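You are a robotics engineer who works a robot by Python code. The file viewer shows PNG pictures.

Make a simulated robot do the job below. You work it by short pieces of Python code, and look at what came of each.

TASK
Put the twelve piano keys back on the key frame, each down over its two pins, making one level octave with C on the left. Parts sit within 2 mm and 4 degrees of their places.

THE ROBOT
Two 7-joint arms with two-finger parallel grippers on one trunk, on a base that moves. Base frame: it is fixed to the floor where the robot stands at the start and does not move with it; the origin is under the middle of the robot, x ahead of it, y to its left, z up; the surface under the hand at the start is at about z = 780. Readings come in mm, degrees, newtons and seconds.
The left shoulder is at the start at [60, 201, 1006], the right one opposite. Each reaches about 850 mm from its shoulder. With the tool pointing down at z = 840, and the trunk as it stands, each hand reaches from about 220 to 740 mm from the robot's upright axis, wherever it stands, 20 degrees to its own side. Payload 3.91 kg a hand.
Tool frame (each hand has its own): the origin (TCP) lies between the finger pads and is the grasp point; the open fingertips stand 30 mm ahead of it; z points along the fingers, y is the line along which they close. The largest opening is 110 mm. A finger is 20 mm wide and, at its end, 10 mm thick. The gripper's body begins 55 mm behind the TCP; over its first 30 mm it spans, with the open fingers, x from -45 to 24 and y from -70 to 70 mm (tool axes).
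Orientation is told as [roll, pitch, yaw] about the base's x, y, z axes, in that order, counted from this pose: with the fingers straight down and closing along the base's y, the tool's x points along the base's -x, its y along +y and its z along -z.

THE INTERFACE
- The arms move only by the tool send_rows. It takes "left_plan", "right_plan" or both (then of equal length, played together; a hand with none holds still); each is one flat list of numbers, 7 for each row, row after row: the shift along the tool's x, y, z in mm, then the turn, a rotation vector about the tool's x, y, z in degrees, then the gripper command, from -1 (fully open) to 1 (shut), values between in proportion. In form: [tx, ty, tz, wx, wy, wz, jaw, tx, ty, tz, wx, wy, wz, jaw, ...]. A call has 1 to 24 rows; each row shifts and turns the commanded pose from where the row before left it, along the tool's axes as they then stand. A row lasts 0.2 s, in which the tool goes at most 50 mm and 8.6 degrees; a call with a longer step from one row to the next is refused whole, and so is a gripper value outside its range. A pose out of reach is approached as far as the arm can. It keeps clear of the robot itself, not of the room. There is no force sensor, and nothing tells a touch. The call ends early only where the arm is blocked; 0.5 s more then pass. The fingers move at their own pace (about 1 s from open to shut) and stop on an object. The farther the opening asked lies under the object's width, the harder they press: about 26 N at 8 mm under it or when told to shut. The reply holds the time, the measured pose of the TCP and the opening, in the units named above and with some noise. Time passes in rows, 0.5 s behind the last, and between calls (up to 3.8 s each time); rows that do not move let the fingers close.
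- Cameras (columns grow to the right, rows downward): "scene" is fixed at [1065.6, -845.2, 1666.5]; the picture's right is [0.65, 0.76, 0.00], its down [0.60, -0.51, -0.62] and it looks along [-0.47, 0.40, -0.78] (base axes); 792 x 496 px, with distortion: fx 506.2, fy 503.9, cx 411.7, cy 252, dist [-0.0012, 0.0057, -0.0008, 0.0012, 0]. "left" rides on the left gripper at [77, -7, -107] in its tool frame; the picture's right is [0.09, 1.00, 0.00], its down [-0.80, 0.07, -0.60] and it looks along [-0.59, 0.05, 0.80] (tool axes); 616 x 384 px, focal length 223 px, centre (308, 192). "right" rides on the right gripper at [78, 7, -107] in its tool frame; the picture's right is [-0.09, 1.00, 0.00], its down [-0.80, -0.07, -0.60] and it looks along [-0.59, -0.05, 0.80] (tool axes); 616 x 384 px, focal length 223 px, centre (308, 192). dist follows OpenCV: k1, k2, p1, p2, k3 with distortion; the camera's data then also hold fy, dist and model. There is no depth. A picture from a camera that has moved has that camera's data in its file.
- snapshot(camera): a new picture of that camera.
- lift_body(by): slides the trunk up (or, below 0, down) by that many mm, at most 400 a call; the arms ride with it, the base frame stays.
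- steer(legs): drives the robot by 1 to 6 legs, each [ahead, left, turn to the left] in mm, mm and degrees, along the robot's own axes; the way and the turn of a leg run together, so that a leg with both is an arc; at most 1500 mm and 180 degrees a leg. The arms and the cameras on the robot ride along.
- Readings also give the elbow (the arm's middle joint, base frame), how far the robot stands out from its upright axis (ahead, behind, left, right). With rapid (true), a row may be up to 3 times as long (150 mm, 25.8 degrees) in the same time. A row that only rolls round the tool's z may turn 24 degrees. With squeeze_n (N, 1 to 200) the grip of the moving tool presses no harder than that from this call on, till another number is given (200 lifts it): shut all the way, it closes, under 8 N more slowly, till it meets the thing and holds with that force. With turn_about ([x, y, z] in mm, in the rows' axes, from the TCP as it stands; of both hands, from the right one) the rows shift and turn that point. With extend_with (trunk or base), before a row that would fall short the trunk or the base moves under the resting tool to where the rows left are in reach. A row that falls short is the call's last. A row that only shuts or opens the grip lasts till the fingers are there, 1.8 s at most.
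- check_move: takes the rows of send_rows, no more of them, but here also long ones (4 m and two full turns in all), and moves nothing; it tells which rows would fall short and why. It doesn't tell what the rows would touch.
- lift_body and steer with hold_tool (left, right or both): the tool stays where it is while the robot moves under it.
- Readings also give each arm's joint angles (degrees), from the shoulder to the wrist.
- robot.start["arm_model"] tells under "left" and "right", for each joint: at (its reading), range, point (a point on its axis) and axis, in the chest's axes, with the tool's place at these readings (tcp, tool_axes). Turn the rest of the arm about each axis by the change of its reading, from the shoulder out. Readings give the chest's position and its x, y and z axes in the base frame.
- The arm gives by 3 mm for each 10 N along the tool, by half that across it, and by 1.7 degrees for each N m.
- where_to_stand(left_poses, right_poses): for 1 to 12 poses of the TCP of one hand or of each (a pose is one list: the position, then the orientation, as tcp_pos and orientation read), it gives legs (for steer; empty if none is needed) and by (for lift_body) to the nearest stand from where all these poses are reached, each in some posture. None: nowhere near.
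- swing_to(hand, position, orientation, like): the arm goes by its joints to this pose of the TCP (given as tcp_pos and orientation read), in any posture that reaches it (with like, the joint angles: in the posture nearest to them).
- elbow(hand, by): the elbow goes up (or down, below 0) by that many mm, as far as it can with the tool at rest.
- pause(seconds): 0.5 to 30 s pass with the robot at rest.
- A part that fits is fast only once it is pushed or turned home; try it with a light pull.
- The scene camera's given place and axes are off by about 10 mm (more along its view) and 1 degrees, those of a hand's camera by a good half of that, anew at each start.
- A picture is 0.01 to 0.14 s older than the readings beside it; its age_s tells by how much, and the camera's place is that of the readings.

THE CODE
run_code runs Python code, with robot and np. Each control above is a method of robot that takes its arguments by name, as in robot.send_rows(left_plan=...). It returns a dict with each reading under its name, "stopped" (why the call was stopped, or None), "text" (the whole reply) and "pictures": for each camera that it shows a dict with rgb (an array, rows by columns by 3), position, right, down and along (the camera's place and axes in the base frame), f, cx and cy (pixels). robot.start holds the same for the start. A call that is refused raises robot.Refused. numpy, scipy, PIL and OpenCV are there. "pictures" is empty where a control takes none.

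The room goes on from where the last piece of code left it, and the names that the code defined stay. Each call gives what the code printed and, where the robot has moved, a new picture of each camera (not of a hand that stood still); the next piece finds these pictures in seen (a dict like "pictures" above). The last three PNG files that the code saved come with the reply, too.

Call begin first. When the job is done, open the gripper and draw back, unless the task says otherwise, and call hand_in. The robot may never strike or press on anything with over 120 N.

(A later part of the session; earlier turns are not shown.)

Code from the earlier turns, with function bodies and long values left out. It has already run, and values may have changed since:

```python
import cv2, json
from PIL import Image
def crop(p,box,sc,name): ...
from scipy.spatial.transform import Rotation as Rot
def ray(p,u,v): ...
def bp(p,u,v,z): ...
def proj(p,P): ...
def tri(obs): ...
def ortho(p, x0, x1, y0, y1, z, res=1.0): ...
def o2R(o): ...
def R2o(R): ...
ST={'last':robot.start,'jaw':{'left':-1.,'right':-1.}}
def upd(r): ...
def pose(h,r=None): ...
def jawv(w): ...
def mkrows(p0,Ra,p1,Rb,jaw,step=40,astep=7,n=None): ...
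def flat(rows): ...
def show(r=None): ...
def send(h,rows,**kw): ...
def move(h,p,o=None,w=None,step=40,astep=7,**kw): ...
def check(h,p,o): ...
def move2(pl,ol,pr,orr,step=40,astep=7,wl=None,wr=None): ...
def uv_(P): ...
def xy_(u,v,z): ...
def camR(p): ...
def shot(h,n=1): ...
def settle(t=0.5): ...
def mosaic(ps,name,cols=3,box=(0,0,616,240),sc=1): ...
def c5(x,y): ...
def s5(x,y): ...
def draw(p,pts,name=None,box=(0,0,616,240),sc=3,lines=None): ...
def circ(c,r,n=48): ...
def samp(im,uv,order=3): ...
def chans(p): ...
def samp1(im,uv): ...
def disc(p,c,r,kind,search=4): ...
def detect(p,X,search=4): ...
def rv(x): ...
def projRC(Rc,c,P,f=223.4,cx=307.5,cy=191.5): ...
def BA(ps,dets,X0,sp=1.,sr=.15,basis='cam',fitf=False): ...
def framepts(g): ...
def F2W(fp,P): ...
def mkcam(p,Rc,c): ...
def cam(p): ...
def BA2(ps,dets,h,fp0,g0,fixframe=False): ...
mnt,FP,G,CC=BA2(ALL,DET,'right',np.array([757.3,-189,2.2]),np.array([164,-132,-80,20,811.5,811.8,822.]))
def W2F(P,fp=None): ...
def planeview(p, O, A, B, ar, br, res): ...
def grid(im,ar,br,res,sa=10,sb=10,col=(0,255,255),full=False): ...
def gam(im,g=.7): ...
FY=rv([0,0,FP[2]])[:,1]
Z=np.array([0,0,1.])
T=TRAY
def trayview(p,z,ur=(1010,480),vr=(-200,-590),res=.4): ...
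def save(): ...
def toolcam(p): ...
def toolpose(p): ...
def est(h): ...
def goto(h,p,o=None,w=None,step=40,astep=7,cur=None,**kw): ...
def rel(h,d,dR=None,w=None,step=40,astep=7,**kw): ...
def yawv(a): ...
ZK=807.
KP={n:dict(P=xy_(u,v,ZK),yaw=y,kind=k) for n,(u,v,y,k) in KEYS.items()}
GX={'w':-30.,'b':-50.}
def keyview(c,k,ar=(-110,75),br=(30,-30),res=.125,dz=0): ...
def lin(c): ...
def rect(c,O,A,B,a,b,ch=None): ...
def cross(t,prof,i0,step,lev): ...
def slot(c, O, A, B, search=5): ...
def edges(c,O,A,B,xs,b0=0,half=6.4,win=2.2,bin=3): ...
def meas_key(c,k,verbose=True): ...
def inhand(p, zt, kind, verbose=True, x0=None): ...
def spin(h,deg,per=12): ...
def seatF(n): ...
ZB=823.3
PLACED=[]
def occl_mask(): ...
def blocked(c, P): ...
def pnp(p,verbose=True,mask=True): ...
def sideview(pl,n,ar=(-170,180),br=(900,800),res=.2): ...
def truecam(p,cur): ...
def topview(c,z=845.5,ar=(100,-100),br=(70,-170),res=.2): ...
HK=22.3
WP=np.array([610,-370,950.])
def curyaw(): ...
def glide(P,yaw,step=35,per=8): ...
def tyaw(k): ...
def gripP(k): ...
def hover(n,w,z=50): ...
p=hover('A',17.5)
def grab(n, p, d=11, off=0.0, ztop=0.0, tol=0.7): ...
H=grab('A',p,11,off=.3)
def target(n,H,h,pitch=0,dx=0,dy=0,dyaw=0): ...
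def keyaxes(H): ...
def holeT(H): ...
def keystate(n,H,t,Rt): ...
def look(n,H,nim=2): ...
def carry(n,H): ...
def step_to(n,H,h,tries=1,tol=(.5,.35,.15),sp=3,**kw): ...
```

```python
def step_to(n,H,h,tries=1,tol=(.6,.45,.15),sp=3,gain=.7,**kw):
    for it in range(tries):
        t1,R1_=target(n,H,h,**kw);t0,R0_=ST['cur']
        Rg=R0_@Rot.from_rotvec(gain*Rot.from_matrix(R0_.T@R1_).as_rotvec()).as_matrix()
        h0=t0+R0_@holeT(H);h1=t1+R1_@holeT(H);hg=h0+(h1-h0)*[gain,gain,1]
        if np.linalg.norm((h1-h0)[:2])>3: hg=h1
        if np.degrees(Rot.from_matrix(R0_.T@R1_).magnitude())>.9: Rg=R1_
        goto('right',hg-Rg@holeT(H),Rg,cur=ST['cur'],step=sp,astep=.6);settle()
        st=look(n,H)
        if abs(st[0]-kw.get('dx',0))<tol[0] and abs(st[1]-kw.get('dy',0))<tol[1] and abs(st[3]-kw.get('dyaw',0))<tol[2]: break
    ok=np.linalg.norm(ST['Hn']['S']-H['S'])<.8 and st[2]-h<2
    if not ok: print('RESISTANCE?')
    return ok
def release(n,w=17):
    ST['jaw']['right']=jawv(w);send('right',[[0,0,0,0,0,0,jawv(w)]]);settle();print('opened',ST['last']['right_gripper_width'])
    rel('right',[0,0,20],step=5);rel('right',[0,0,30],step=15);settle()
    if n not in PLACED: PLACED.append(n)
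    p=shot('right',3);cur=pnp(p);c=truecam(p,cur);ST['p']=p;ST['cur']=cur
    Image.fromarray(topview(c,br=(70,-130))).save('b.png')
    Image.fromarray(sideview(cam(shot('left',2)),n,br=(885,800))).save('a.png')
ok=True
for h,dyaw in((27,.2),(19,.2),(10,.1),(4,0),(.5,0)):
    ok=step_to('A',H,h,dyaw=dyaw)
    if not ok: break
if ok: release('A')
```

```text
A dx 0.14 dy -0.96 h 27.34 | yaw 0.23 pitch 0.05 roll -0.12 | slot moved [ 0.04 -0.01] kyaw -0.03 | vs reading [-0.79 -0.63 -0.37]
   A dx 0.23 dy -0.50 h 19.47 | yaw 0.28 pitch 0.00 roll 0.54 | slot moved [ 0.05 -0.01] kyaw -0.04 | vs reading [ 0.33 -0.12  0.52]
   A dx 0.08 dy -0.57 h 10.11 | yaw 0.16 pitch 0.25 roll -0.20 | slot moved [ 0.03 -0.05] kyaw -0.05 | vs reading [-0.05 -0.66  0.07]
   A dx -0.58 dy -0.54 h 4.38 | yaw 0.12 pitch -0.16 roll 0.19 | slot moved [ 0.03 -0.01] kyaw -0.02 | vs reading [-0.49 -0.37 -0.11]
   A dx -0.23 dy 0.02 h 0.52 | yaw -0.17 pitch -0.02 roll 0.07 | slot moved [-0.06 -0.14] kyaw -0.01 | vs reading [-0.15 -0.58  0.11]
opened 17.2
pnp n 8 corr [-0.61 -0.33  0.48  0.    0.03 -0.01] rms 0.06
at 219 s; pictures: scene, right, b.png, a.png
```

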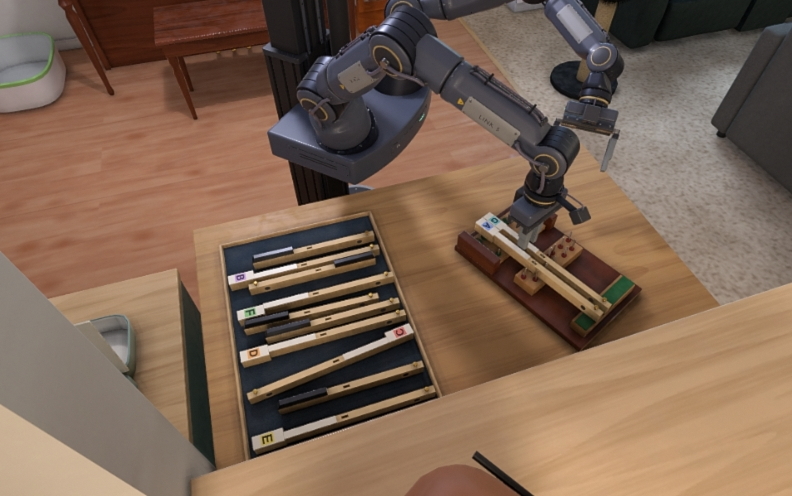

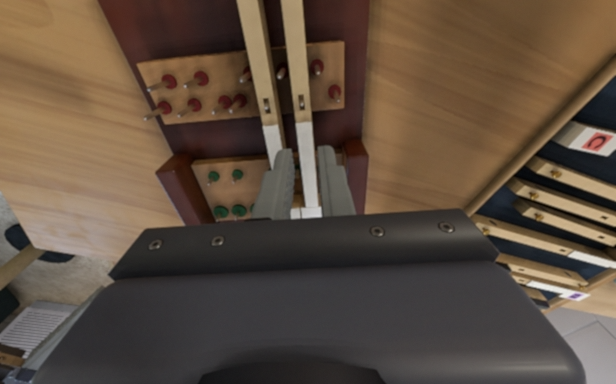

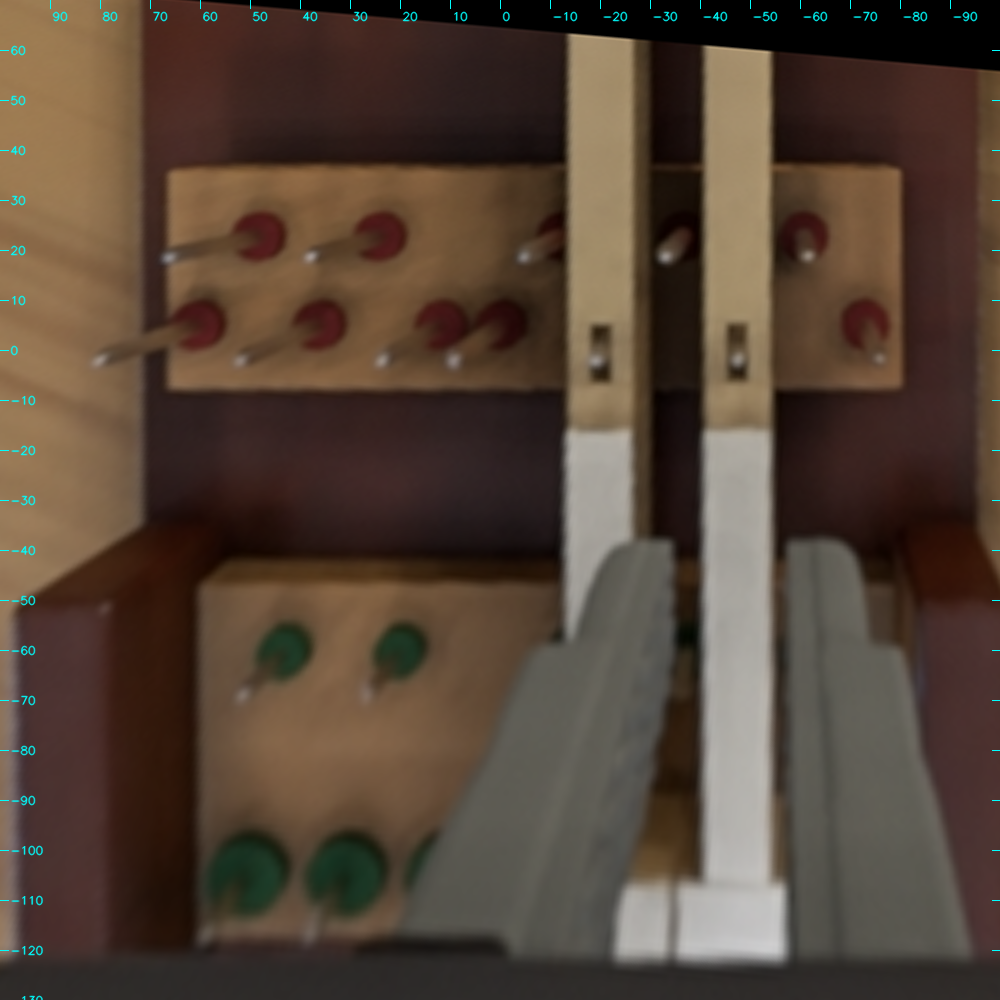

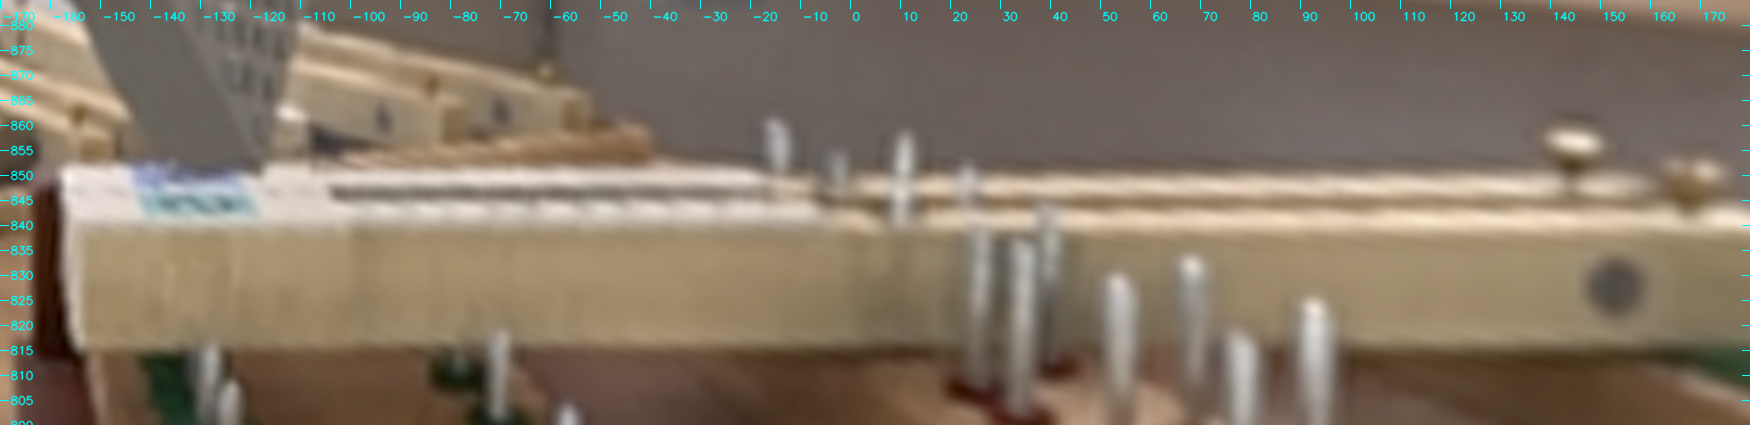

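```python
GX['b']=-50.
p=hover('k2',20,z=60)
k=KP['k2']
out=[]
for c,kk in((T[1],KP['k4']),(T[0],KP['k5']),(T[2],KP['k3']),(T[5],KP['k1'])):
    B=yawv(kk['yaw']+90);sg=np.sign((c['position']-kk['P'])@B)
    ar=(-140,20);br=(835,778)
    O=kk['P']*[1,1,0]+sg*6*B
    out.append(grid(gam(planeview(c,O,yawv(kk['yaw']),Z,ar,br,.15),.5),ar,br,.15,10,5))
Image.fromarray(np.vstack(out)).save('b.png')
```

```text
slot [-1.66  0.44 11.72  4.17] dyaw -0.21 mid0 0.40 w 12.73 n 14 res 0.02
slot [-0.37 -0.25 11.86  4.14] dyaw 0.02 mid0 -0.27 w 12.83 n 14 res 0.02
err along 0.60 across 0.46 z 61.19 yaw 0.18 w 19.9 [12.0, 12.4, -45.6, 114.1, -3.2, 40.3, -98.6]
at 227 s; pictures: scene, right, a.png, b.png
```

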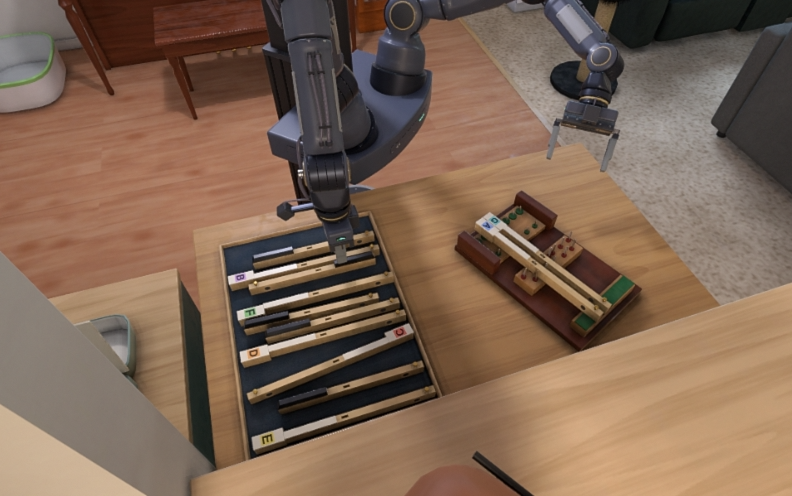

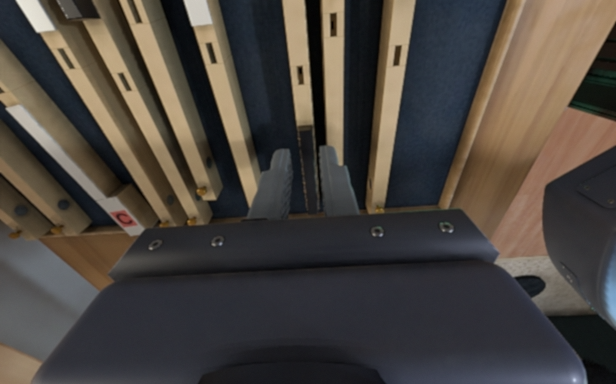

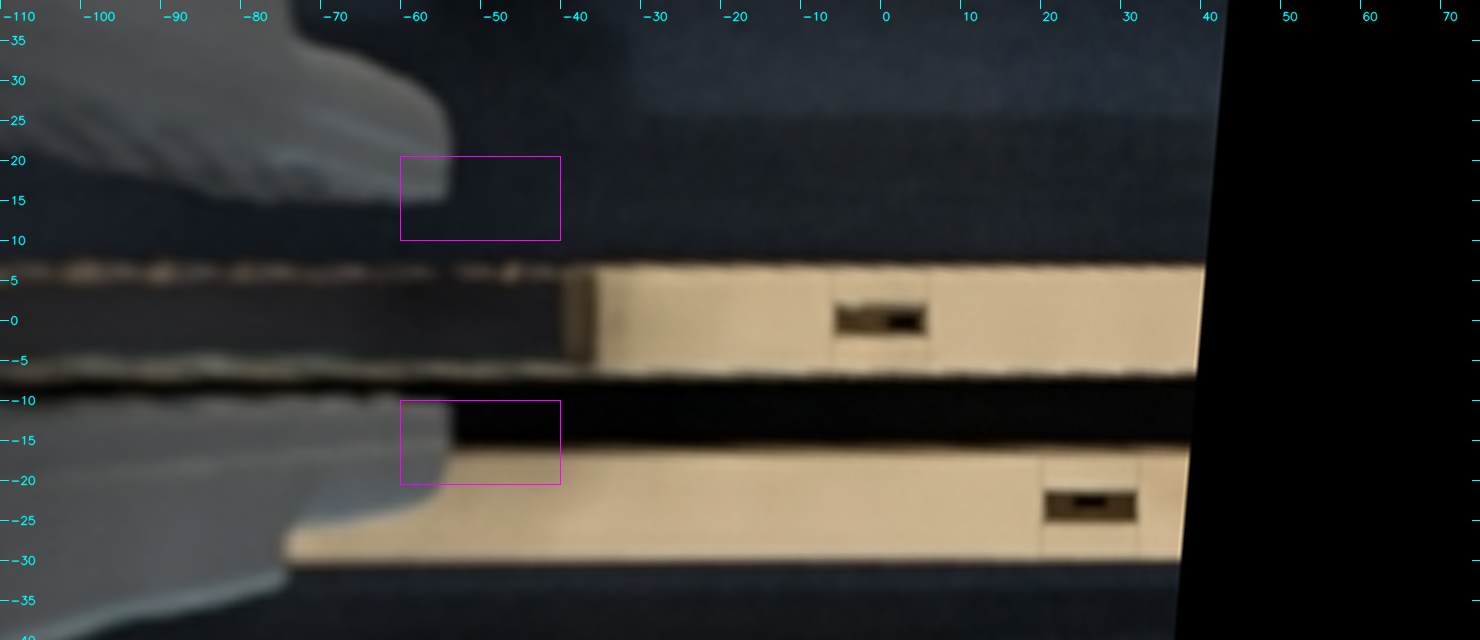

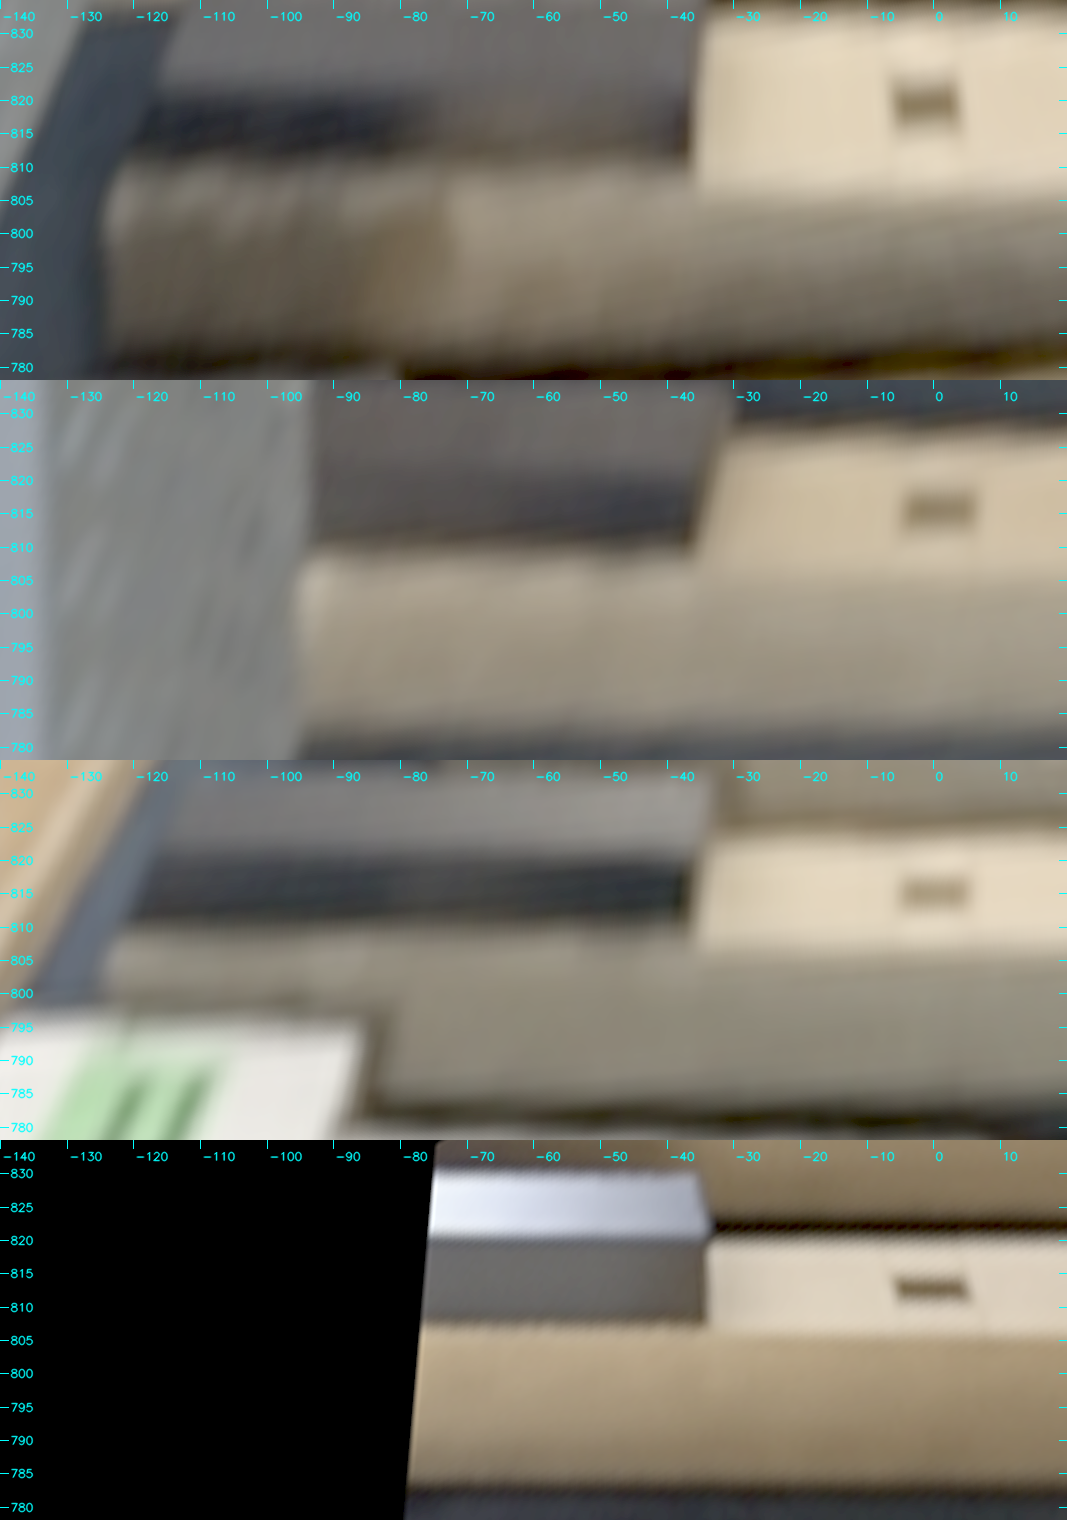

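```python
GX['b']=-47.
H=grab('k2',p,-2.5,ztop=13)
settle(2);pc=shot('right',3);inhand(pc,H['zt'],'b');show()
```

```text
above: along -1.23 across -0.90 z 46.97 yaw -0.37
  above: along -0.26 across 0.87 z 47.73 yaw 0.17
  above: along -0.02 across -1.32 z 48.89 yaw 0.13
  above: along -0.23 across -0.03 z 47.36 yaw -0.36
  down: along 0.11 across 1.04 z 33.11 (want 32.5) [ 0.19 -0.1  68.77]
  width 9.7 zt 33.17 [-0.19  0.05 68.7 ]
in hand: slot [46.54  0.19 33.17] size [11.82  4.18] yaw -0.21 mid0 -0.23 width 12.73 slope -0.0015 res 0.02
in hand: slot [46.53  0.14 33.17] size [11.84  4.18] yaw -0.11 mid0 -0.35 width 13.05 slope -0.0016 res 0.03
in hand: slot [46.56  0.07 33.17] size [11.88  4.25] yaw -0.02 mid0 -0.36 width 13.17 slope -0.0025 res 0.02
left [639.2, 23.8, 923.9] [0.1, -49.9, -59.9] w 110.0 q [10.7, 65.4, 45.7, 64.8, -16.5, 48.2, -66.3] el [264.6, 236.9, 1118.4]
right [482.2, -534.8, 931.6] [-0.2, 0.0, 68.8] w 9.7 q [6.0, 1.4, -45.4, 110.5, -14.2, 53.3, -89.3] el [245.9, -444.0, 1320.1]
base [55.2, -179.7, 23.8] chest [55.2, -183.2, 1005.2] out [690.0, 287.0, 384.0, 568.0] t 240.0 stopped None
at 240 s; pictures: scene, right
```

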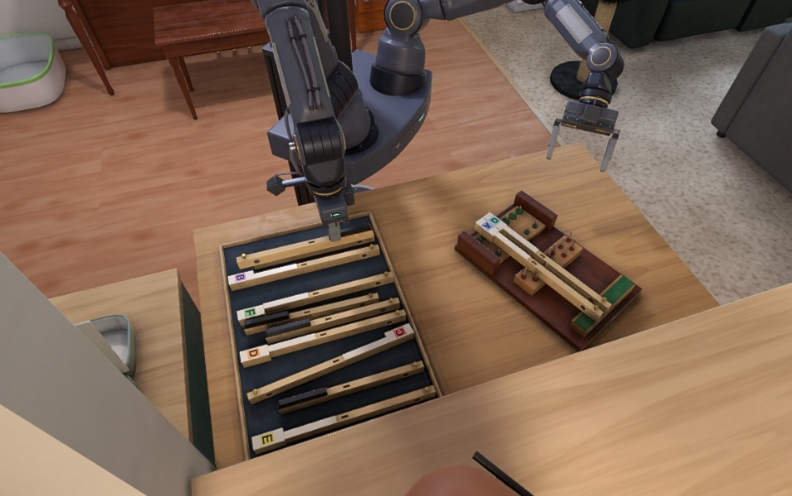

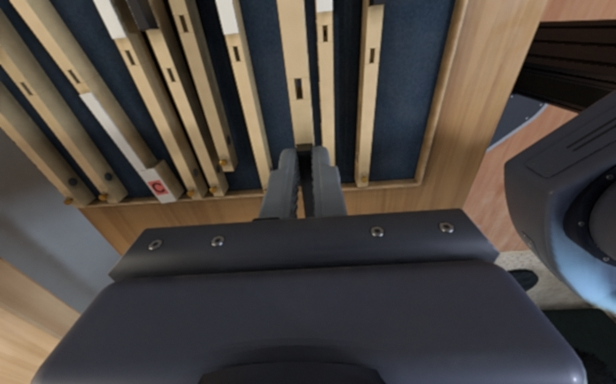

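```python
H['yaw']=-.12;H['S'][1]=.12
carry('G#',H)
step_to('G#',H,36,4,sp=8,gain=.6,dx=.2)
Image.fromarray(sideview(cam(shot('left',3)),'G#',br=(905,825))).save('a.png')
Image.fromarray(topview(truecam(ST['p'],ST['cur']),br=(70,-100))).save('b.png');show()
```

```text
G# dx -0.73 dy -0.07 h 50.47 | yaw -0.14 pitch 0.08 roll 0.08 | slot moved [ 0.02 -0.08] kyaw 0.04 | vs reading [-0.88 -0.35 -0.01]
   G# dx 0.37 dy 0.58 h 36.16 | yaw -0.14 pitch 0.06 roll 0.12 | slot moved [ 0.03 -0.11] kyaw 0.05 | vs reading [-0.16  0.31 -0.32]
   G# dx 0.05 dy 0.94 h 35.86 | yaw 0.35 pitch -0.19 roll 0.08 | slot moved [ 0.02 -0.09] kyaw -0.02 | vs reading [-0.12 -0.25 -0.1 ]
   G# dx 0.39 dy -0.17 h 35.54 | yaw -0.14 pitch -0.31 roll 0.03 | slot moved [ 0.05 -0.1 ] kyaw -0.35 | vs reading [ 0.03 -0.25  0.24]
left [639.2, 24.1, 923.9] [0.1, -49.9, -59.9] w 110.0 q [10.8, 65.2, 45.7, 65.1, -16.5, 48.0, -66.2] el [259.9, 239.6, 1120.7]
right [731.5, -224.1, 914.2] [0.0, -0.4, -178.0] w 9.7 q [-0.5, 47.3, -14.4, 59.5, -9.8, 71.3, -164.5] el [445.3, -315.8, 1220.9]
base [55.2, -179.7, 23.8] chest [56.1, -181.9, 1005.0] out [701.0, 287.0, 385.0, 371.0] t 248.7 stopped None
at 249 s; pictures: scene, right, a.png, b.png
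```

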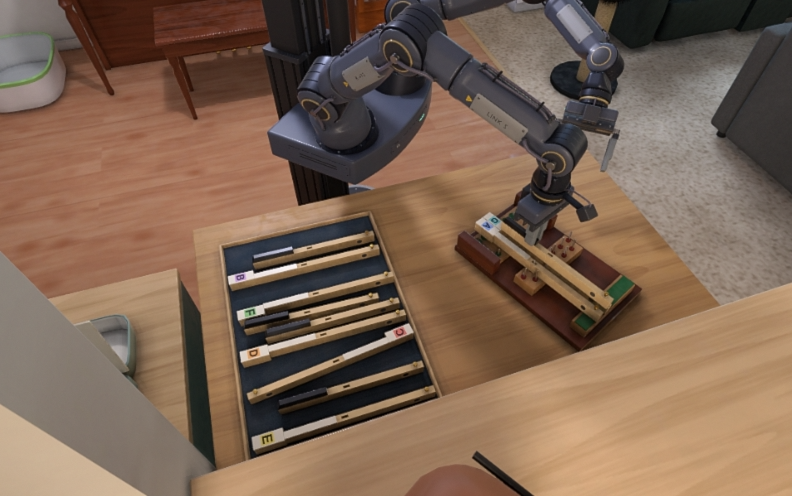

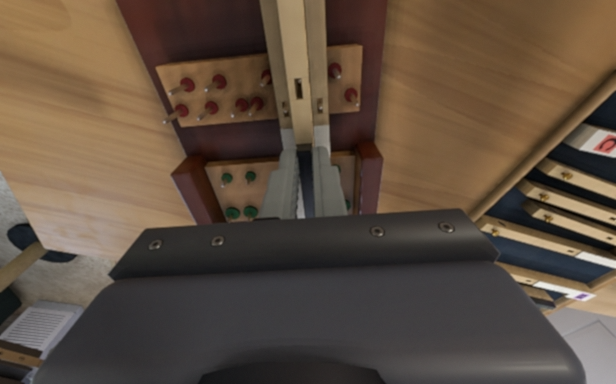

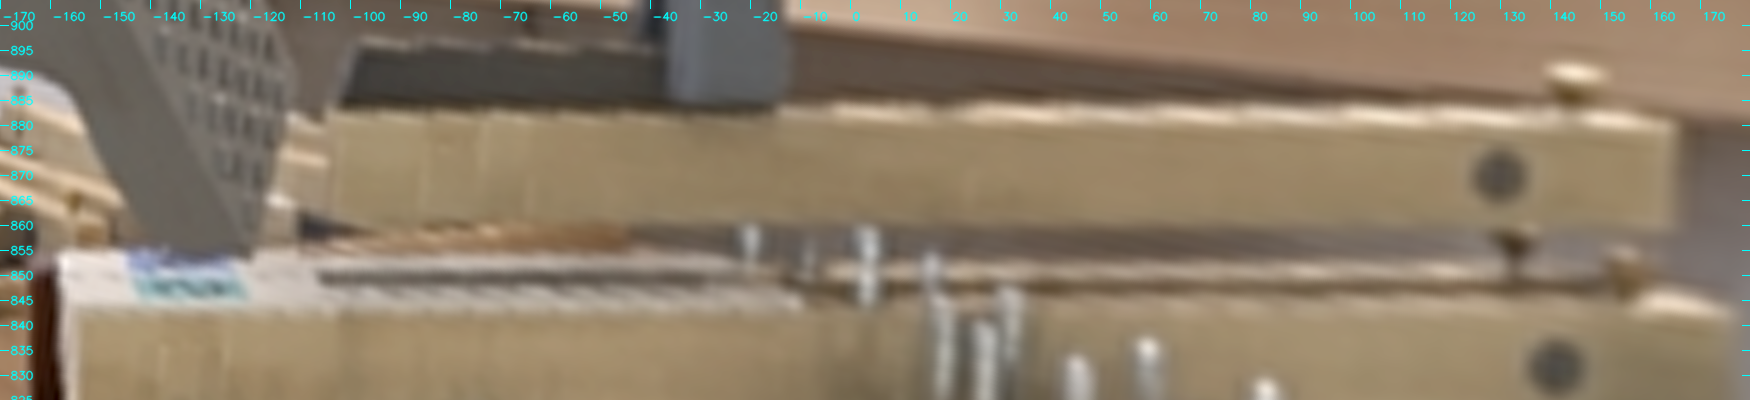

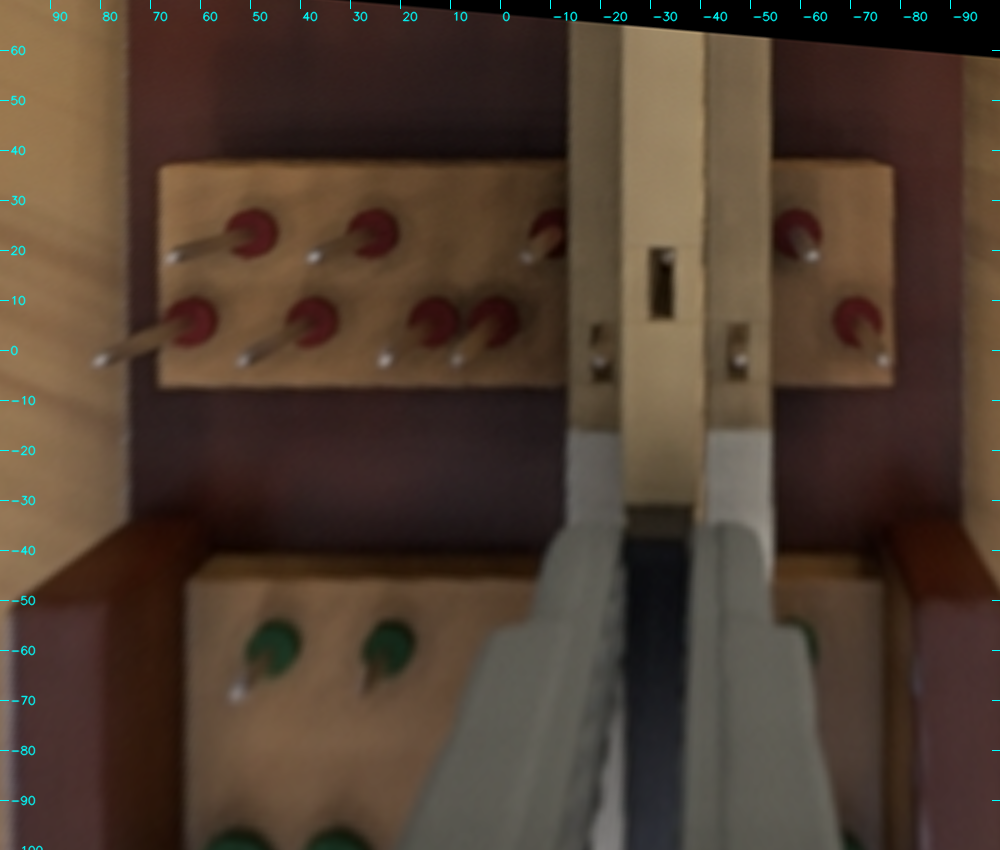

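```python
H['S'][1]=.05;H['yaw']=-.08
ok=True
for h,pitch,tr in((28.5,1.5,3),(24,1.5,1),(18,1.5,1),(11,1,1),(5,.4,1),(1.2,0,1)):
    ok=step_to('G#',H,h,tr,gain=.6,pitch=pitch,dx=.2)
    if not ok: break
Image.fromarray(sideview(cam(shot('left',3)),'G#',br=(905,825))).save('c.png')
if ok: release('G#',18)
```

```text
G# dx -0.65 dy 0.14 h 28.97 | yaw -0.08 pitch 1.73 roll -0.08 | slot moved [ 0.05 -0.03] kyaw -0.00 | vs reading [ 0.08 -0.29 -0.1 ]
   G# dx -0.09 dy 0.35 h 28.48 | yaw -0.04 pitch 1.76 roll -0.05 | slot moved [ 0.04 -0.03] kyaw -0.01 | vs reading [ 0.   -0.09 -0.15]
   G# dx 0.18 dy -0.13 h 23.50 | yaw -0.03 pitch 1.72 roll -0.02 | slot moved [ 0.07 -0.06] kyaw -0.01 | vs reading [-0.4  -0.16 -0.16]
   G# dx 0.33 dy -0.11 h 18.45 | yaw -0.05 pitch 1.50 roll -0.01 | slot moved [ 0.08 -0.06] kyaw 0.01 | vs reading [-0.34  0.04  0.17]
   G# dx 0.65 dy -0.19 h 10.71 | yaw 0.05 pitch 1.15 roll -0.14 | slot moved [ 0.08 -0.11] kyaw 0.06 | vs reading [ 0.31 -0.1   0.09]
   G# dx -0.22 dy -0.69 h 4.93 | yaw 0.17 pitch 0.71 roll 0.18 | slot moved [ 0.12 -0.23] kyaw 0.14 | vs reading [ 0.23 -0.94  0.26]
   G# dx -0.26 dy -0.49 h 1.10 | yaw 0.06 pitch 0.41 roll -0.03 | slot moved [ 0.12 -0.1 ] kyaw -0.03 | vs reading [ 0.   -0.02  0.01]
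opened 17.8
pnp n 10 corr [ 0.5  -0.02 -0.53 -0.01 -0.01  0.02] rms 0.10
at 263 s; pictures: scene, right, c.png, b.png, a.png
```

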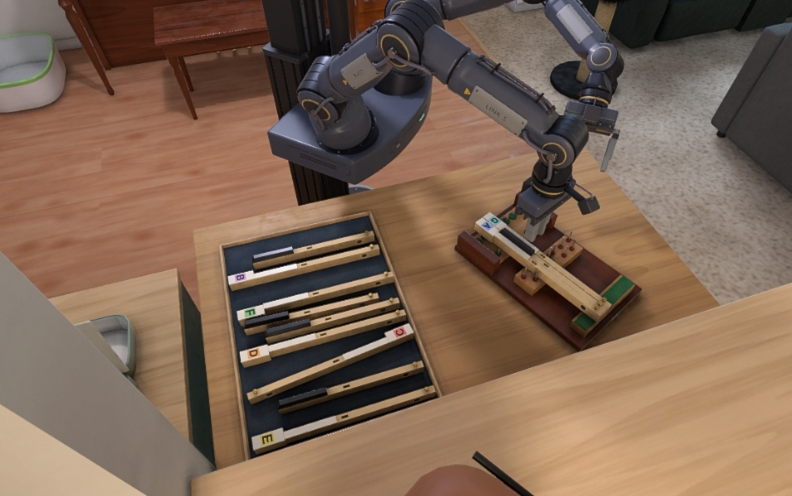

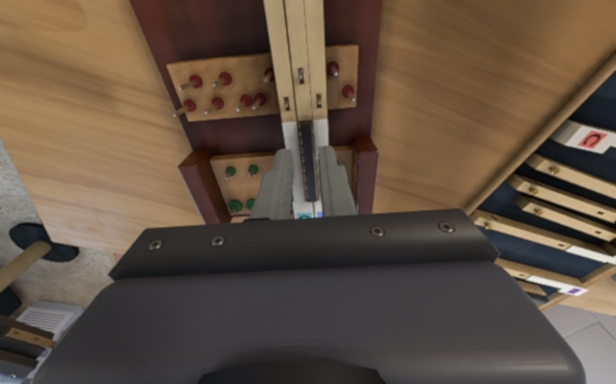

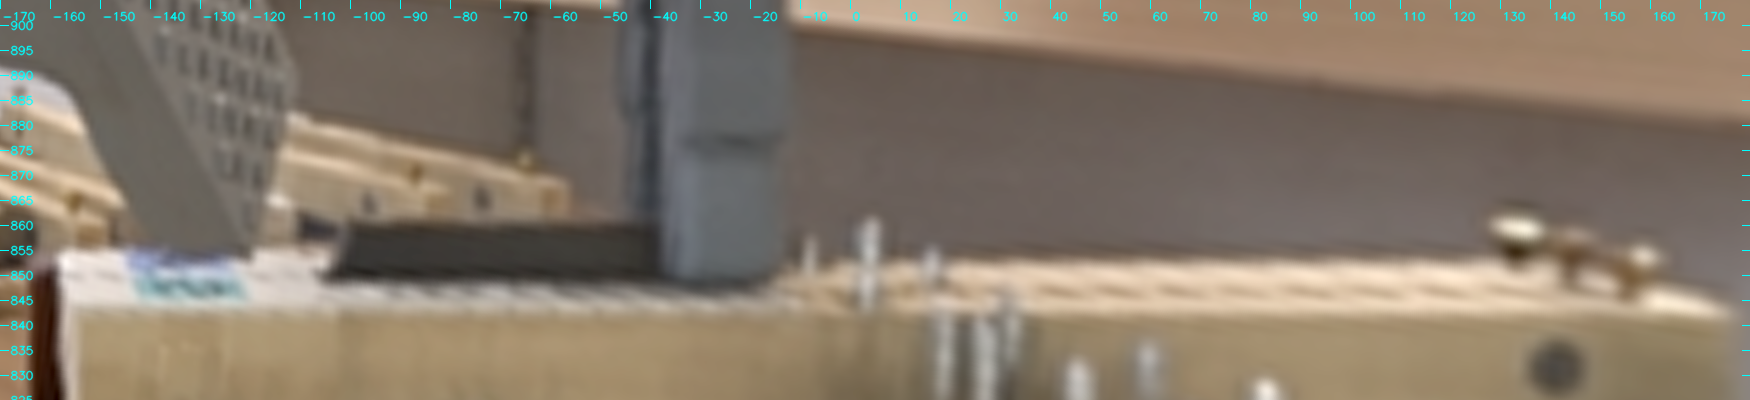

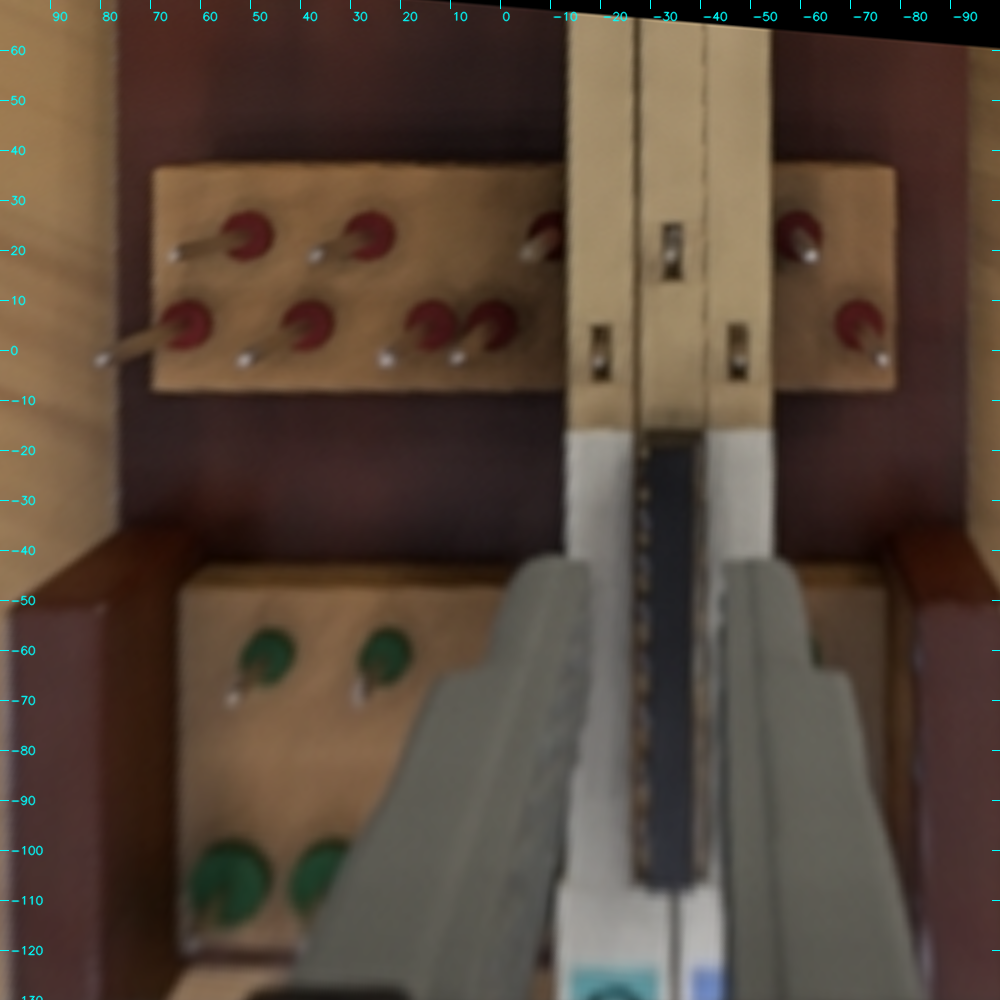

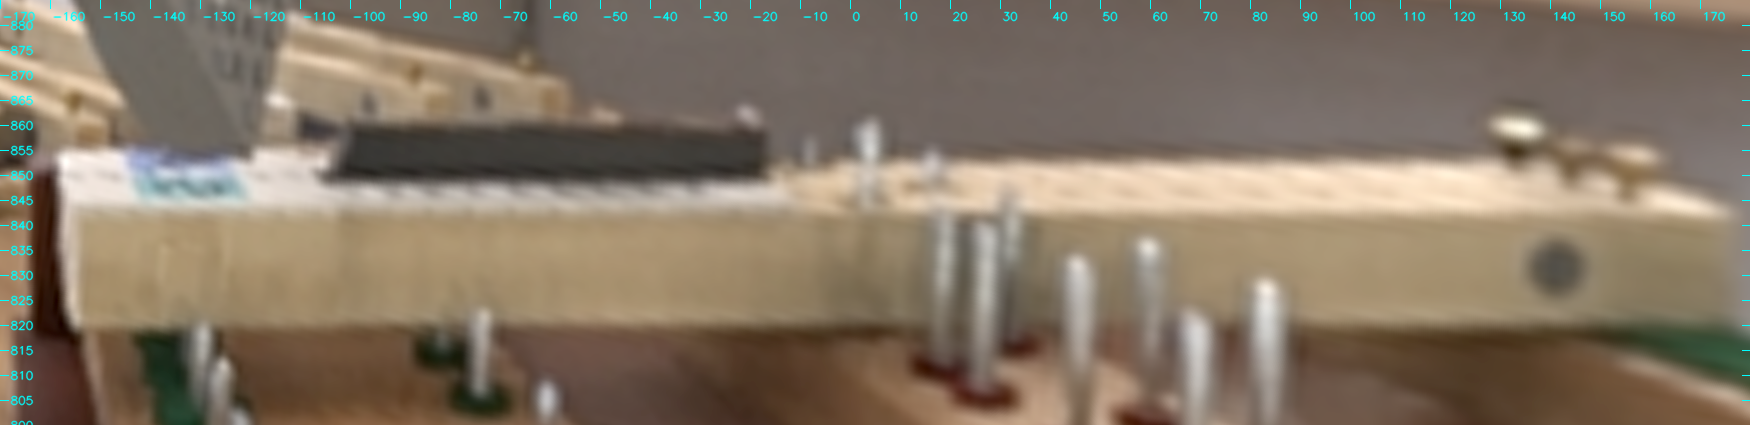

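```python
def soft(P,Rb,cur,gain=.6,**kw):
    t0,R0_=cur;Rb=Rb if np.shape(Rb)==(3,3) else o2R(Rb);P=np.array(P,float)
    d=P-t0
    if np.linalg.norm(d[:2])<2.2: d=d*[gain,gain,1]
    r_=Rot.from_matrix(R0_.T@Rb).as_rotvec()
    if np.degrees(np.linalg.norm(r_))<.8: r_=r_*gain
    return goto('right',t0+d,R0_@Rot.from_rotvec(r_).as_matrix(),cur=cur,**kw)
def grab(n,p,d=11,off=0.,ztop=0.,tol=.7,dtol=None):
    k=KP[n]
    def aim(): return gripP(KP[n])+off*yawv(KP[n]['yaw']+90)
    for it in range(4):
        soft(aim()+[0,0,35+ztop],[0,0,tyaw(KP[n])],toolpose(p),step=8);settle()
        p=cam(shot('right',2));KP[n]=k=meas_key(p,KP[n],False)
        err=toolpose(p)[0]-aim();ey=R2o(toolpose(p)[1])[2]-tyaw(k)
        print('  above: along %.2f across %.2f z %.2f yaw %.2f'%(err@yawv(k['yaw']),err@yawv(k['yaw']+90),err[2],ey))
        if abs(err@yawv(k['yaw']+90))<tol: break
    for it in range(3):
        soft(aim()+[0,0,30-d],[0,0,tyaw(k)],toolpose(p),step=4);settle()
        p=pa=cam(shot('right',2));KP[n]=k=meas_key(pa,k,False);err=toolpose(pa)[0]-gripP(k)
        print('  down: along %.2f across %.2f z %.2f (want %.1f)'%(err@yawv(k['yaw']),err@yawv(k['yaw']+90),err[2],30-d),R2o(toolpose(pa)[1]))
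        if abs(err[2]-(30-d))>2.5: print('NOT DOWN');return None
        if dtol is None or abs(err[2]-(30-d))<dtol: break
    ST['jaw']['right']=1.;send('right',[[0,0,0,0,0,0,1.]]);settle()
    pb=cam(shot('right',3));zt=(toolpose(pa)[0][2]+toolpose(pb)[0][2])/2-ZK
    print('  width',ST['last']['right_gripper_width'],'zt %.2f'%zt,R2o(toolpose(pb)[1]))
    H=inhand(pb,zt,k['kind']);H['zt']=zt
    H['up']=toolpose(pb)[1].T@Z
    rel('right',[0,0,32],step=6);settle();pc=shot('right',3);H2=inhand(pc,zt,k['kind'])
    H['S']=H2['S'];H['yaw']=-.07
    rel('right',[0,0,60],step=20)
    return H
p=hover('B',22)
H=grab('B',p,11,tol=1.2)
```

```text
slot [ 1.33  0.22 11.81  4.26] dyaw 0.04 mid0 0.13 w 12.90 n 14 res 0.02
slot [-0.34  0.42 11.83  4.26] dyaw -0.03 mid0 0.35 w 12.78 n 13 res 0.01
err along -1.06 across 0.26 z 48.87 yaw -0.17 w 21.8 [11.9, 24.7, -75.1, 111.6, 30.8, 44.3, 35.0]
  above: along -0.81 across 0.40 z 35.87 yaw -0.16
  down: along -0.51 across 0.84 z 17.60 (want 19.0) [   0.19   -0.09 -111.65]
  width 11.8 zt 17.73 [   0.11   -0.1  -111.64]
in hand: slot [30.16 -0.02 17.73] size [11.79  4.23] yaw 0.01 mid0 -0.04 width 12.71 slope -0.0001 res 0.01
in hand: slot [30.16 -0.02 17.73] size [11.8   4.22] yaw 0.01 mid0 -0.06 width 12.80 slope 0.0001 res 0.02
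at 282 s; pictures: scene, right, a.png
```

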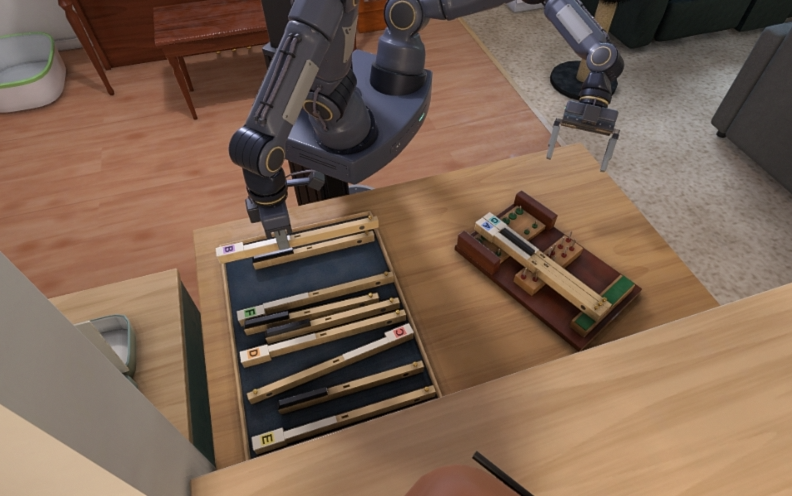

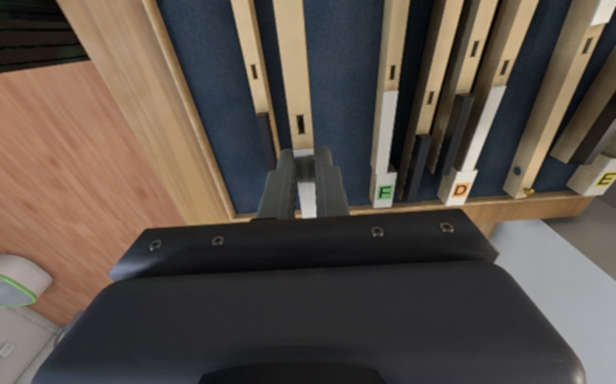

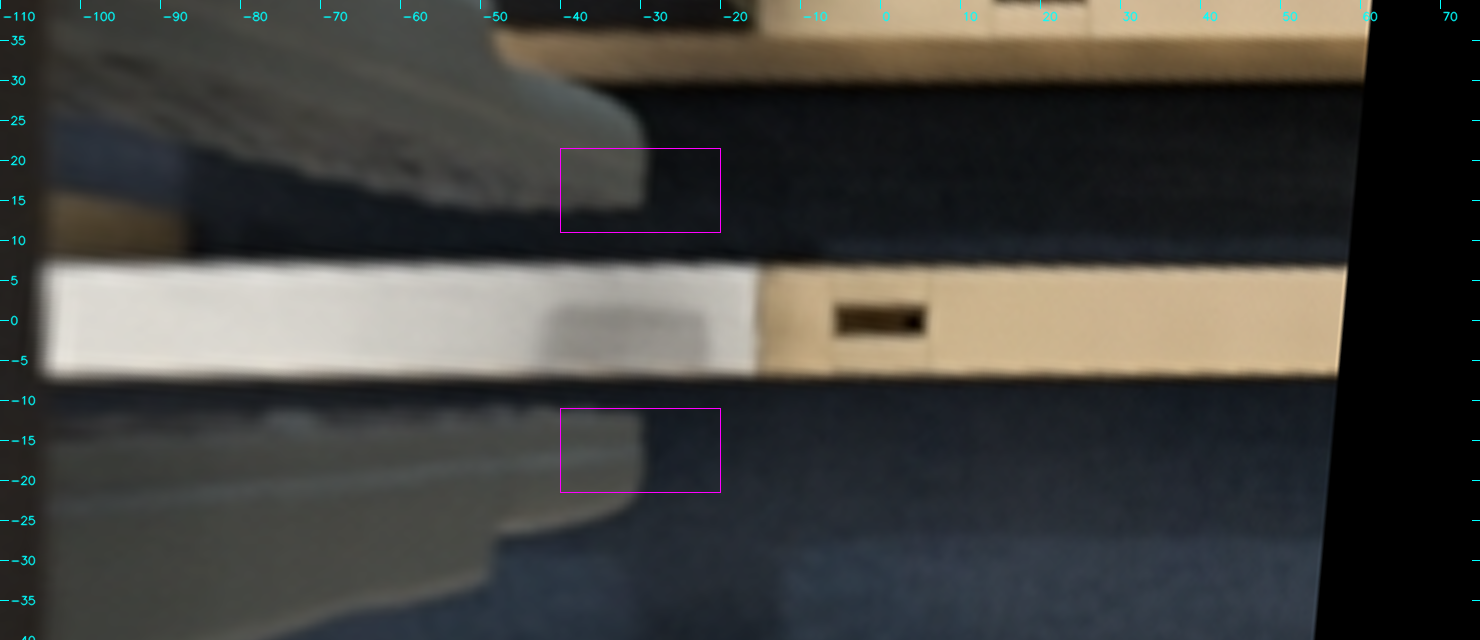

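```python
carry('B',H)
step_to('B',H,35,4,sp=8,gain=.6,dyaw=.1)
Image.fromarray(topview(truecam(ST['p'],ST['cur']),ar=(70,-130),br=(70,-110))).save('b.png');show()
```

```text
B dx -0.59 dy -0.72 h 51.41 | yaw -0.26 pitch 0.06 roll 0.09 | slot moved [-0.01  0.04] kyaw -0.02 | vs reading [-0.57 -0.59  0.1 ]
   B dx -0.85 dy 0.11 h 35.08 | yaw -0.24 pitch 0.02 roll 0.10 | slot moved [-0.07  0.04] kyaw -0.03 | vs reading [-0.3  -0.46 -0.34]
   B dx 0.25 dy -0.39 h 35.13 | yaw 0.26 pitch -0.14 roll 0.12 | slot moved [-0.04  0.04] kyaw -0.01 | vs reading [-0.55  0.05 -0.11]
   B dx 0.25 dy -0.39 h 35.15 | yaw 0.27 pitch -0.13 roll 0.11 | slot moved [-0.06  0.03] kyaw -0.01 | vs reading [-0.56  0.04 -0.1 ]
   B dx -0.21 dy 0.81 h 35.06 | yaw -0.22 pitch 0.16 roll -0.27 | slot moved [-0.04  0.05] kyaw -0.03 | vs reading [ 0.37 -0.83  0.83]
left [639.2, 24.1, 923.9] [0.1, -49.9, -59.9] w 110.0 q [10.8, 65.2, 45.7, 65.1, -16.5, 48.1, -66.2] el [264.7, 239.5, 1119.2]
right [728.0, -263.9, 897.5] [-0.3, 0.1, -178.0] w 11.8 q [2.5, 45.0, -16.4, 64.4, -8.3, 66.9, -169.0] el [446.4, -329.7, 1227.3]
base [55.2, -179.7, 23.8] chest [56.2, -182.3, 1005.2] out [690.0, 287.0, 385.0, 407.0] t 299.1 stopped None
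at 299 s; pictures: scene, right, b.png
```

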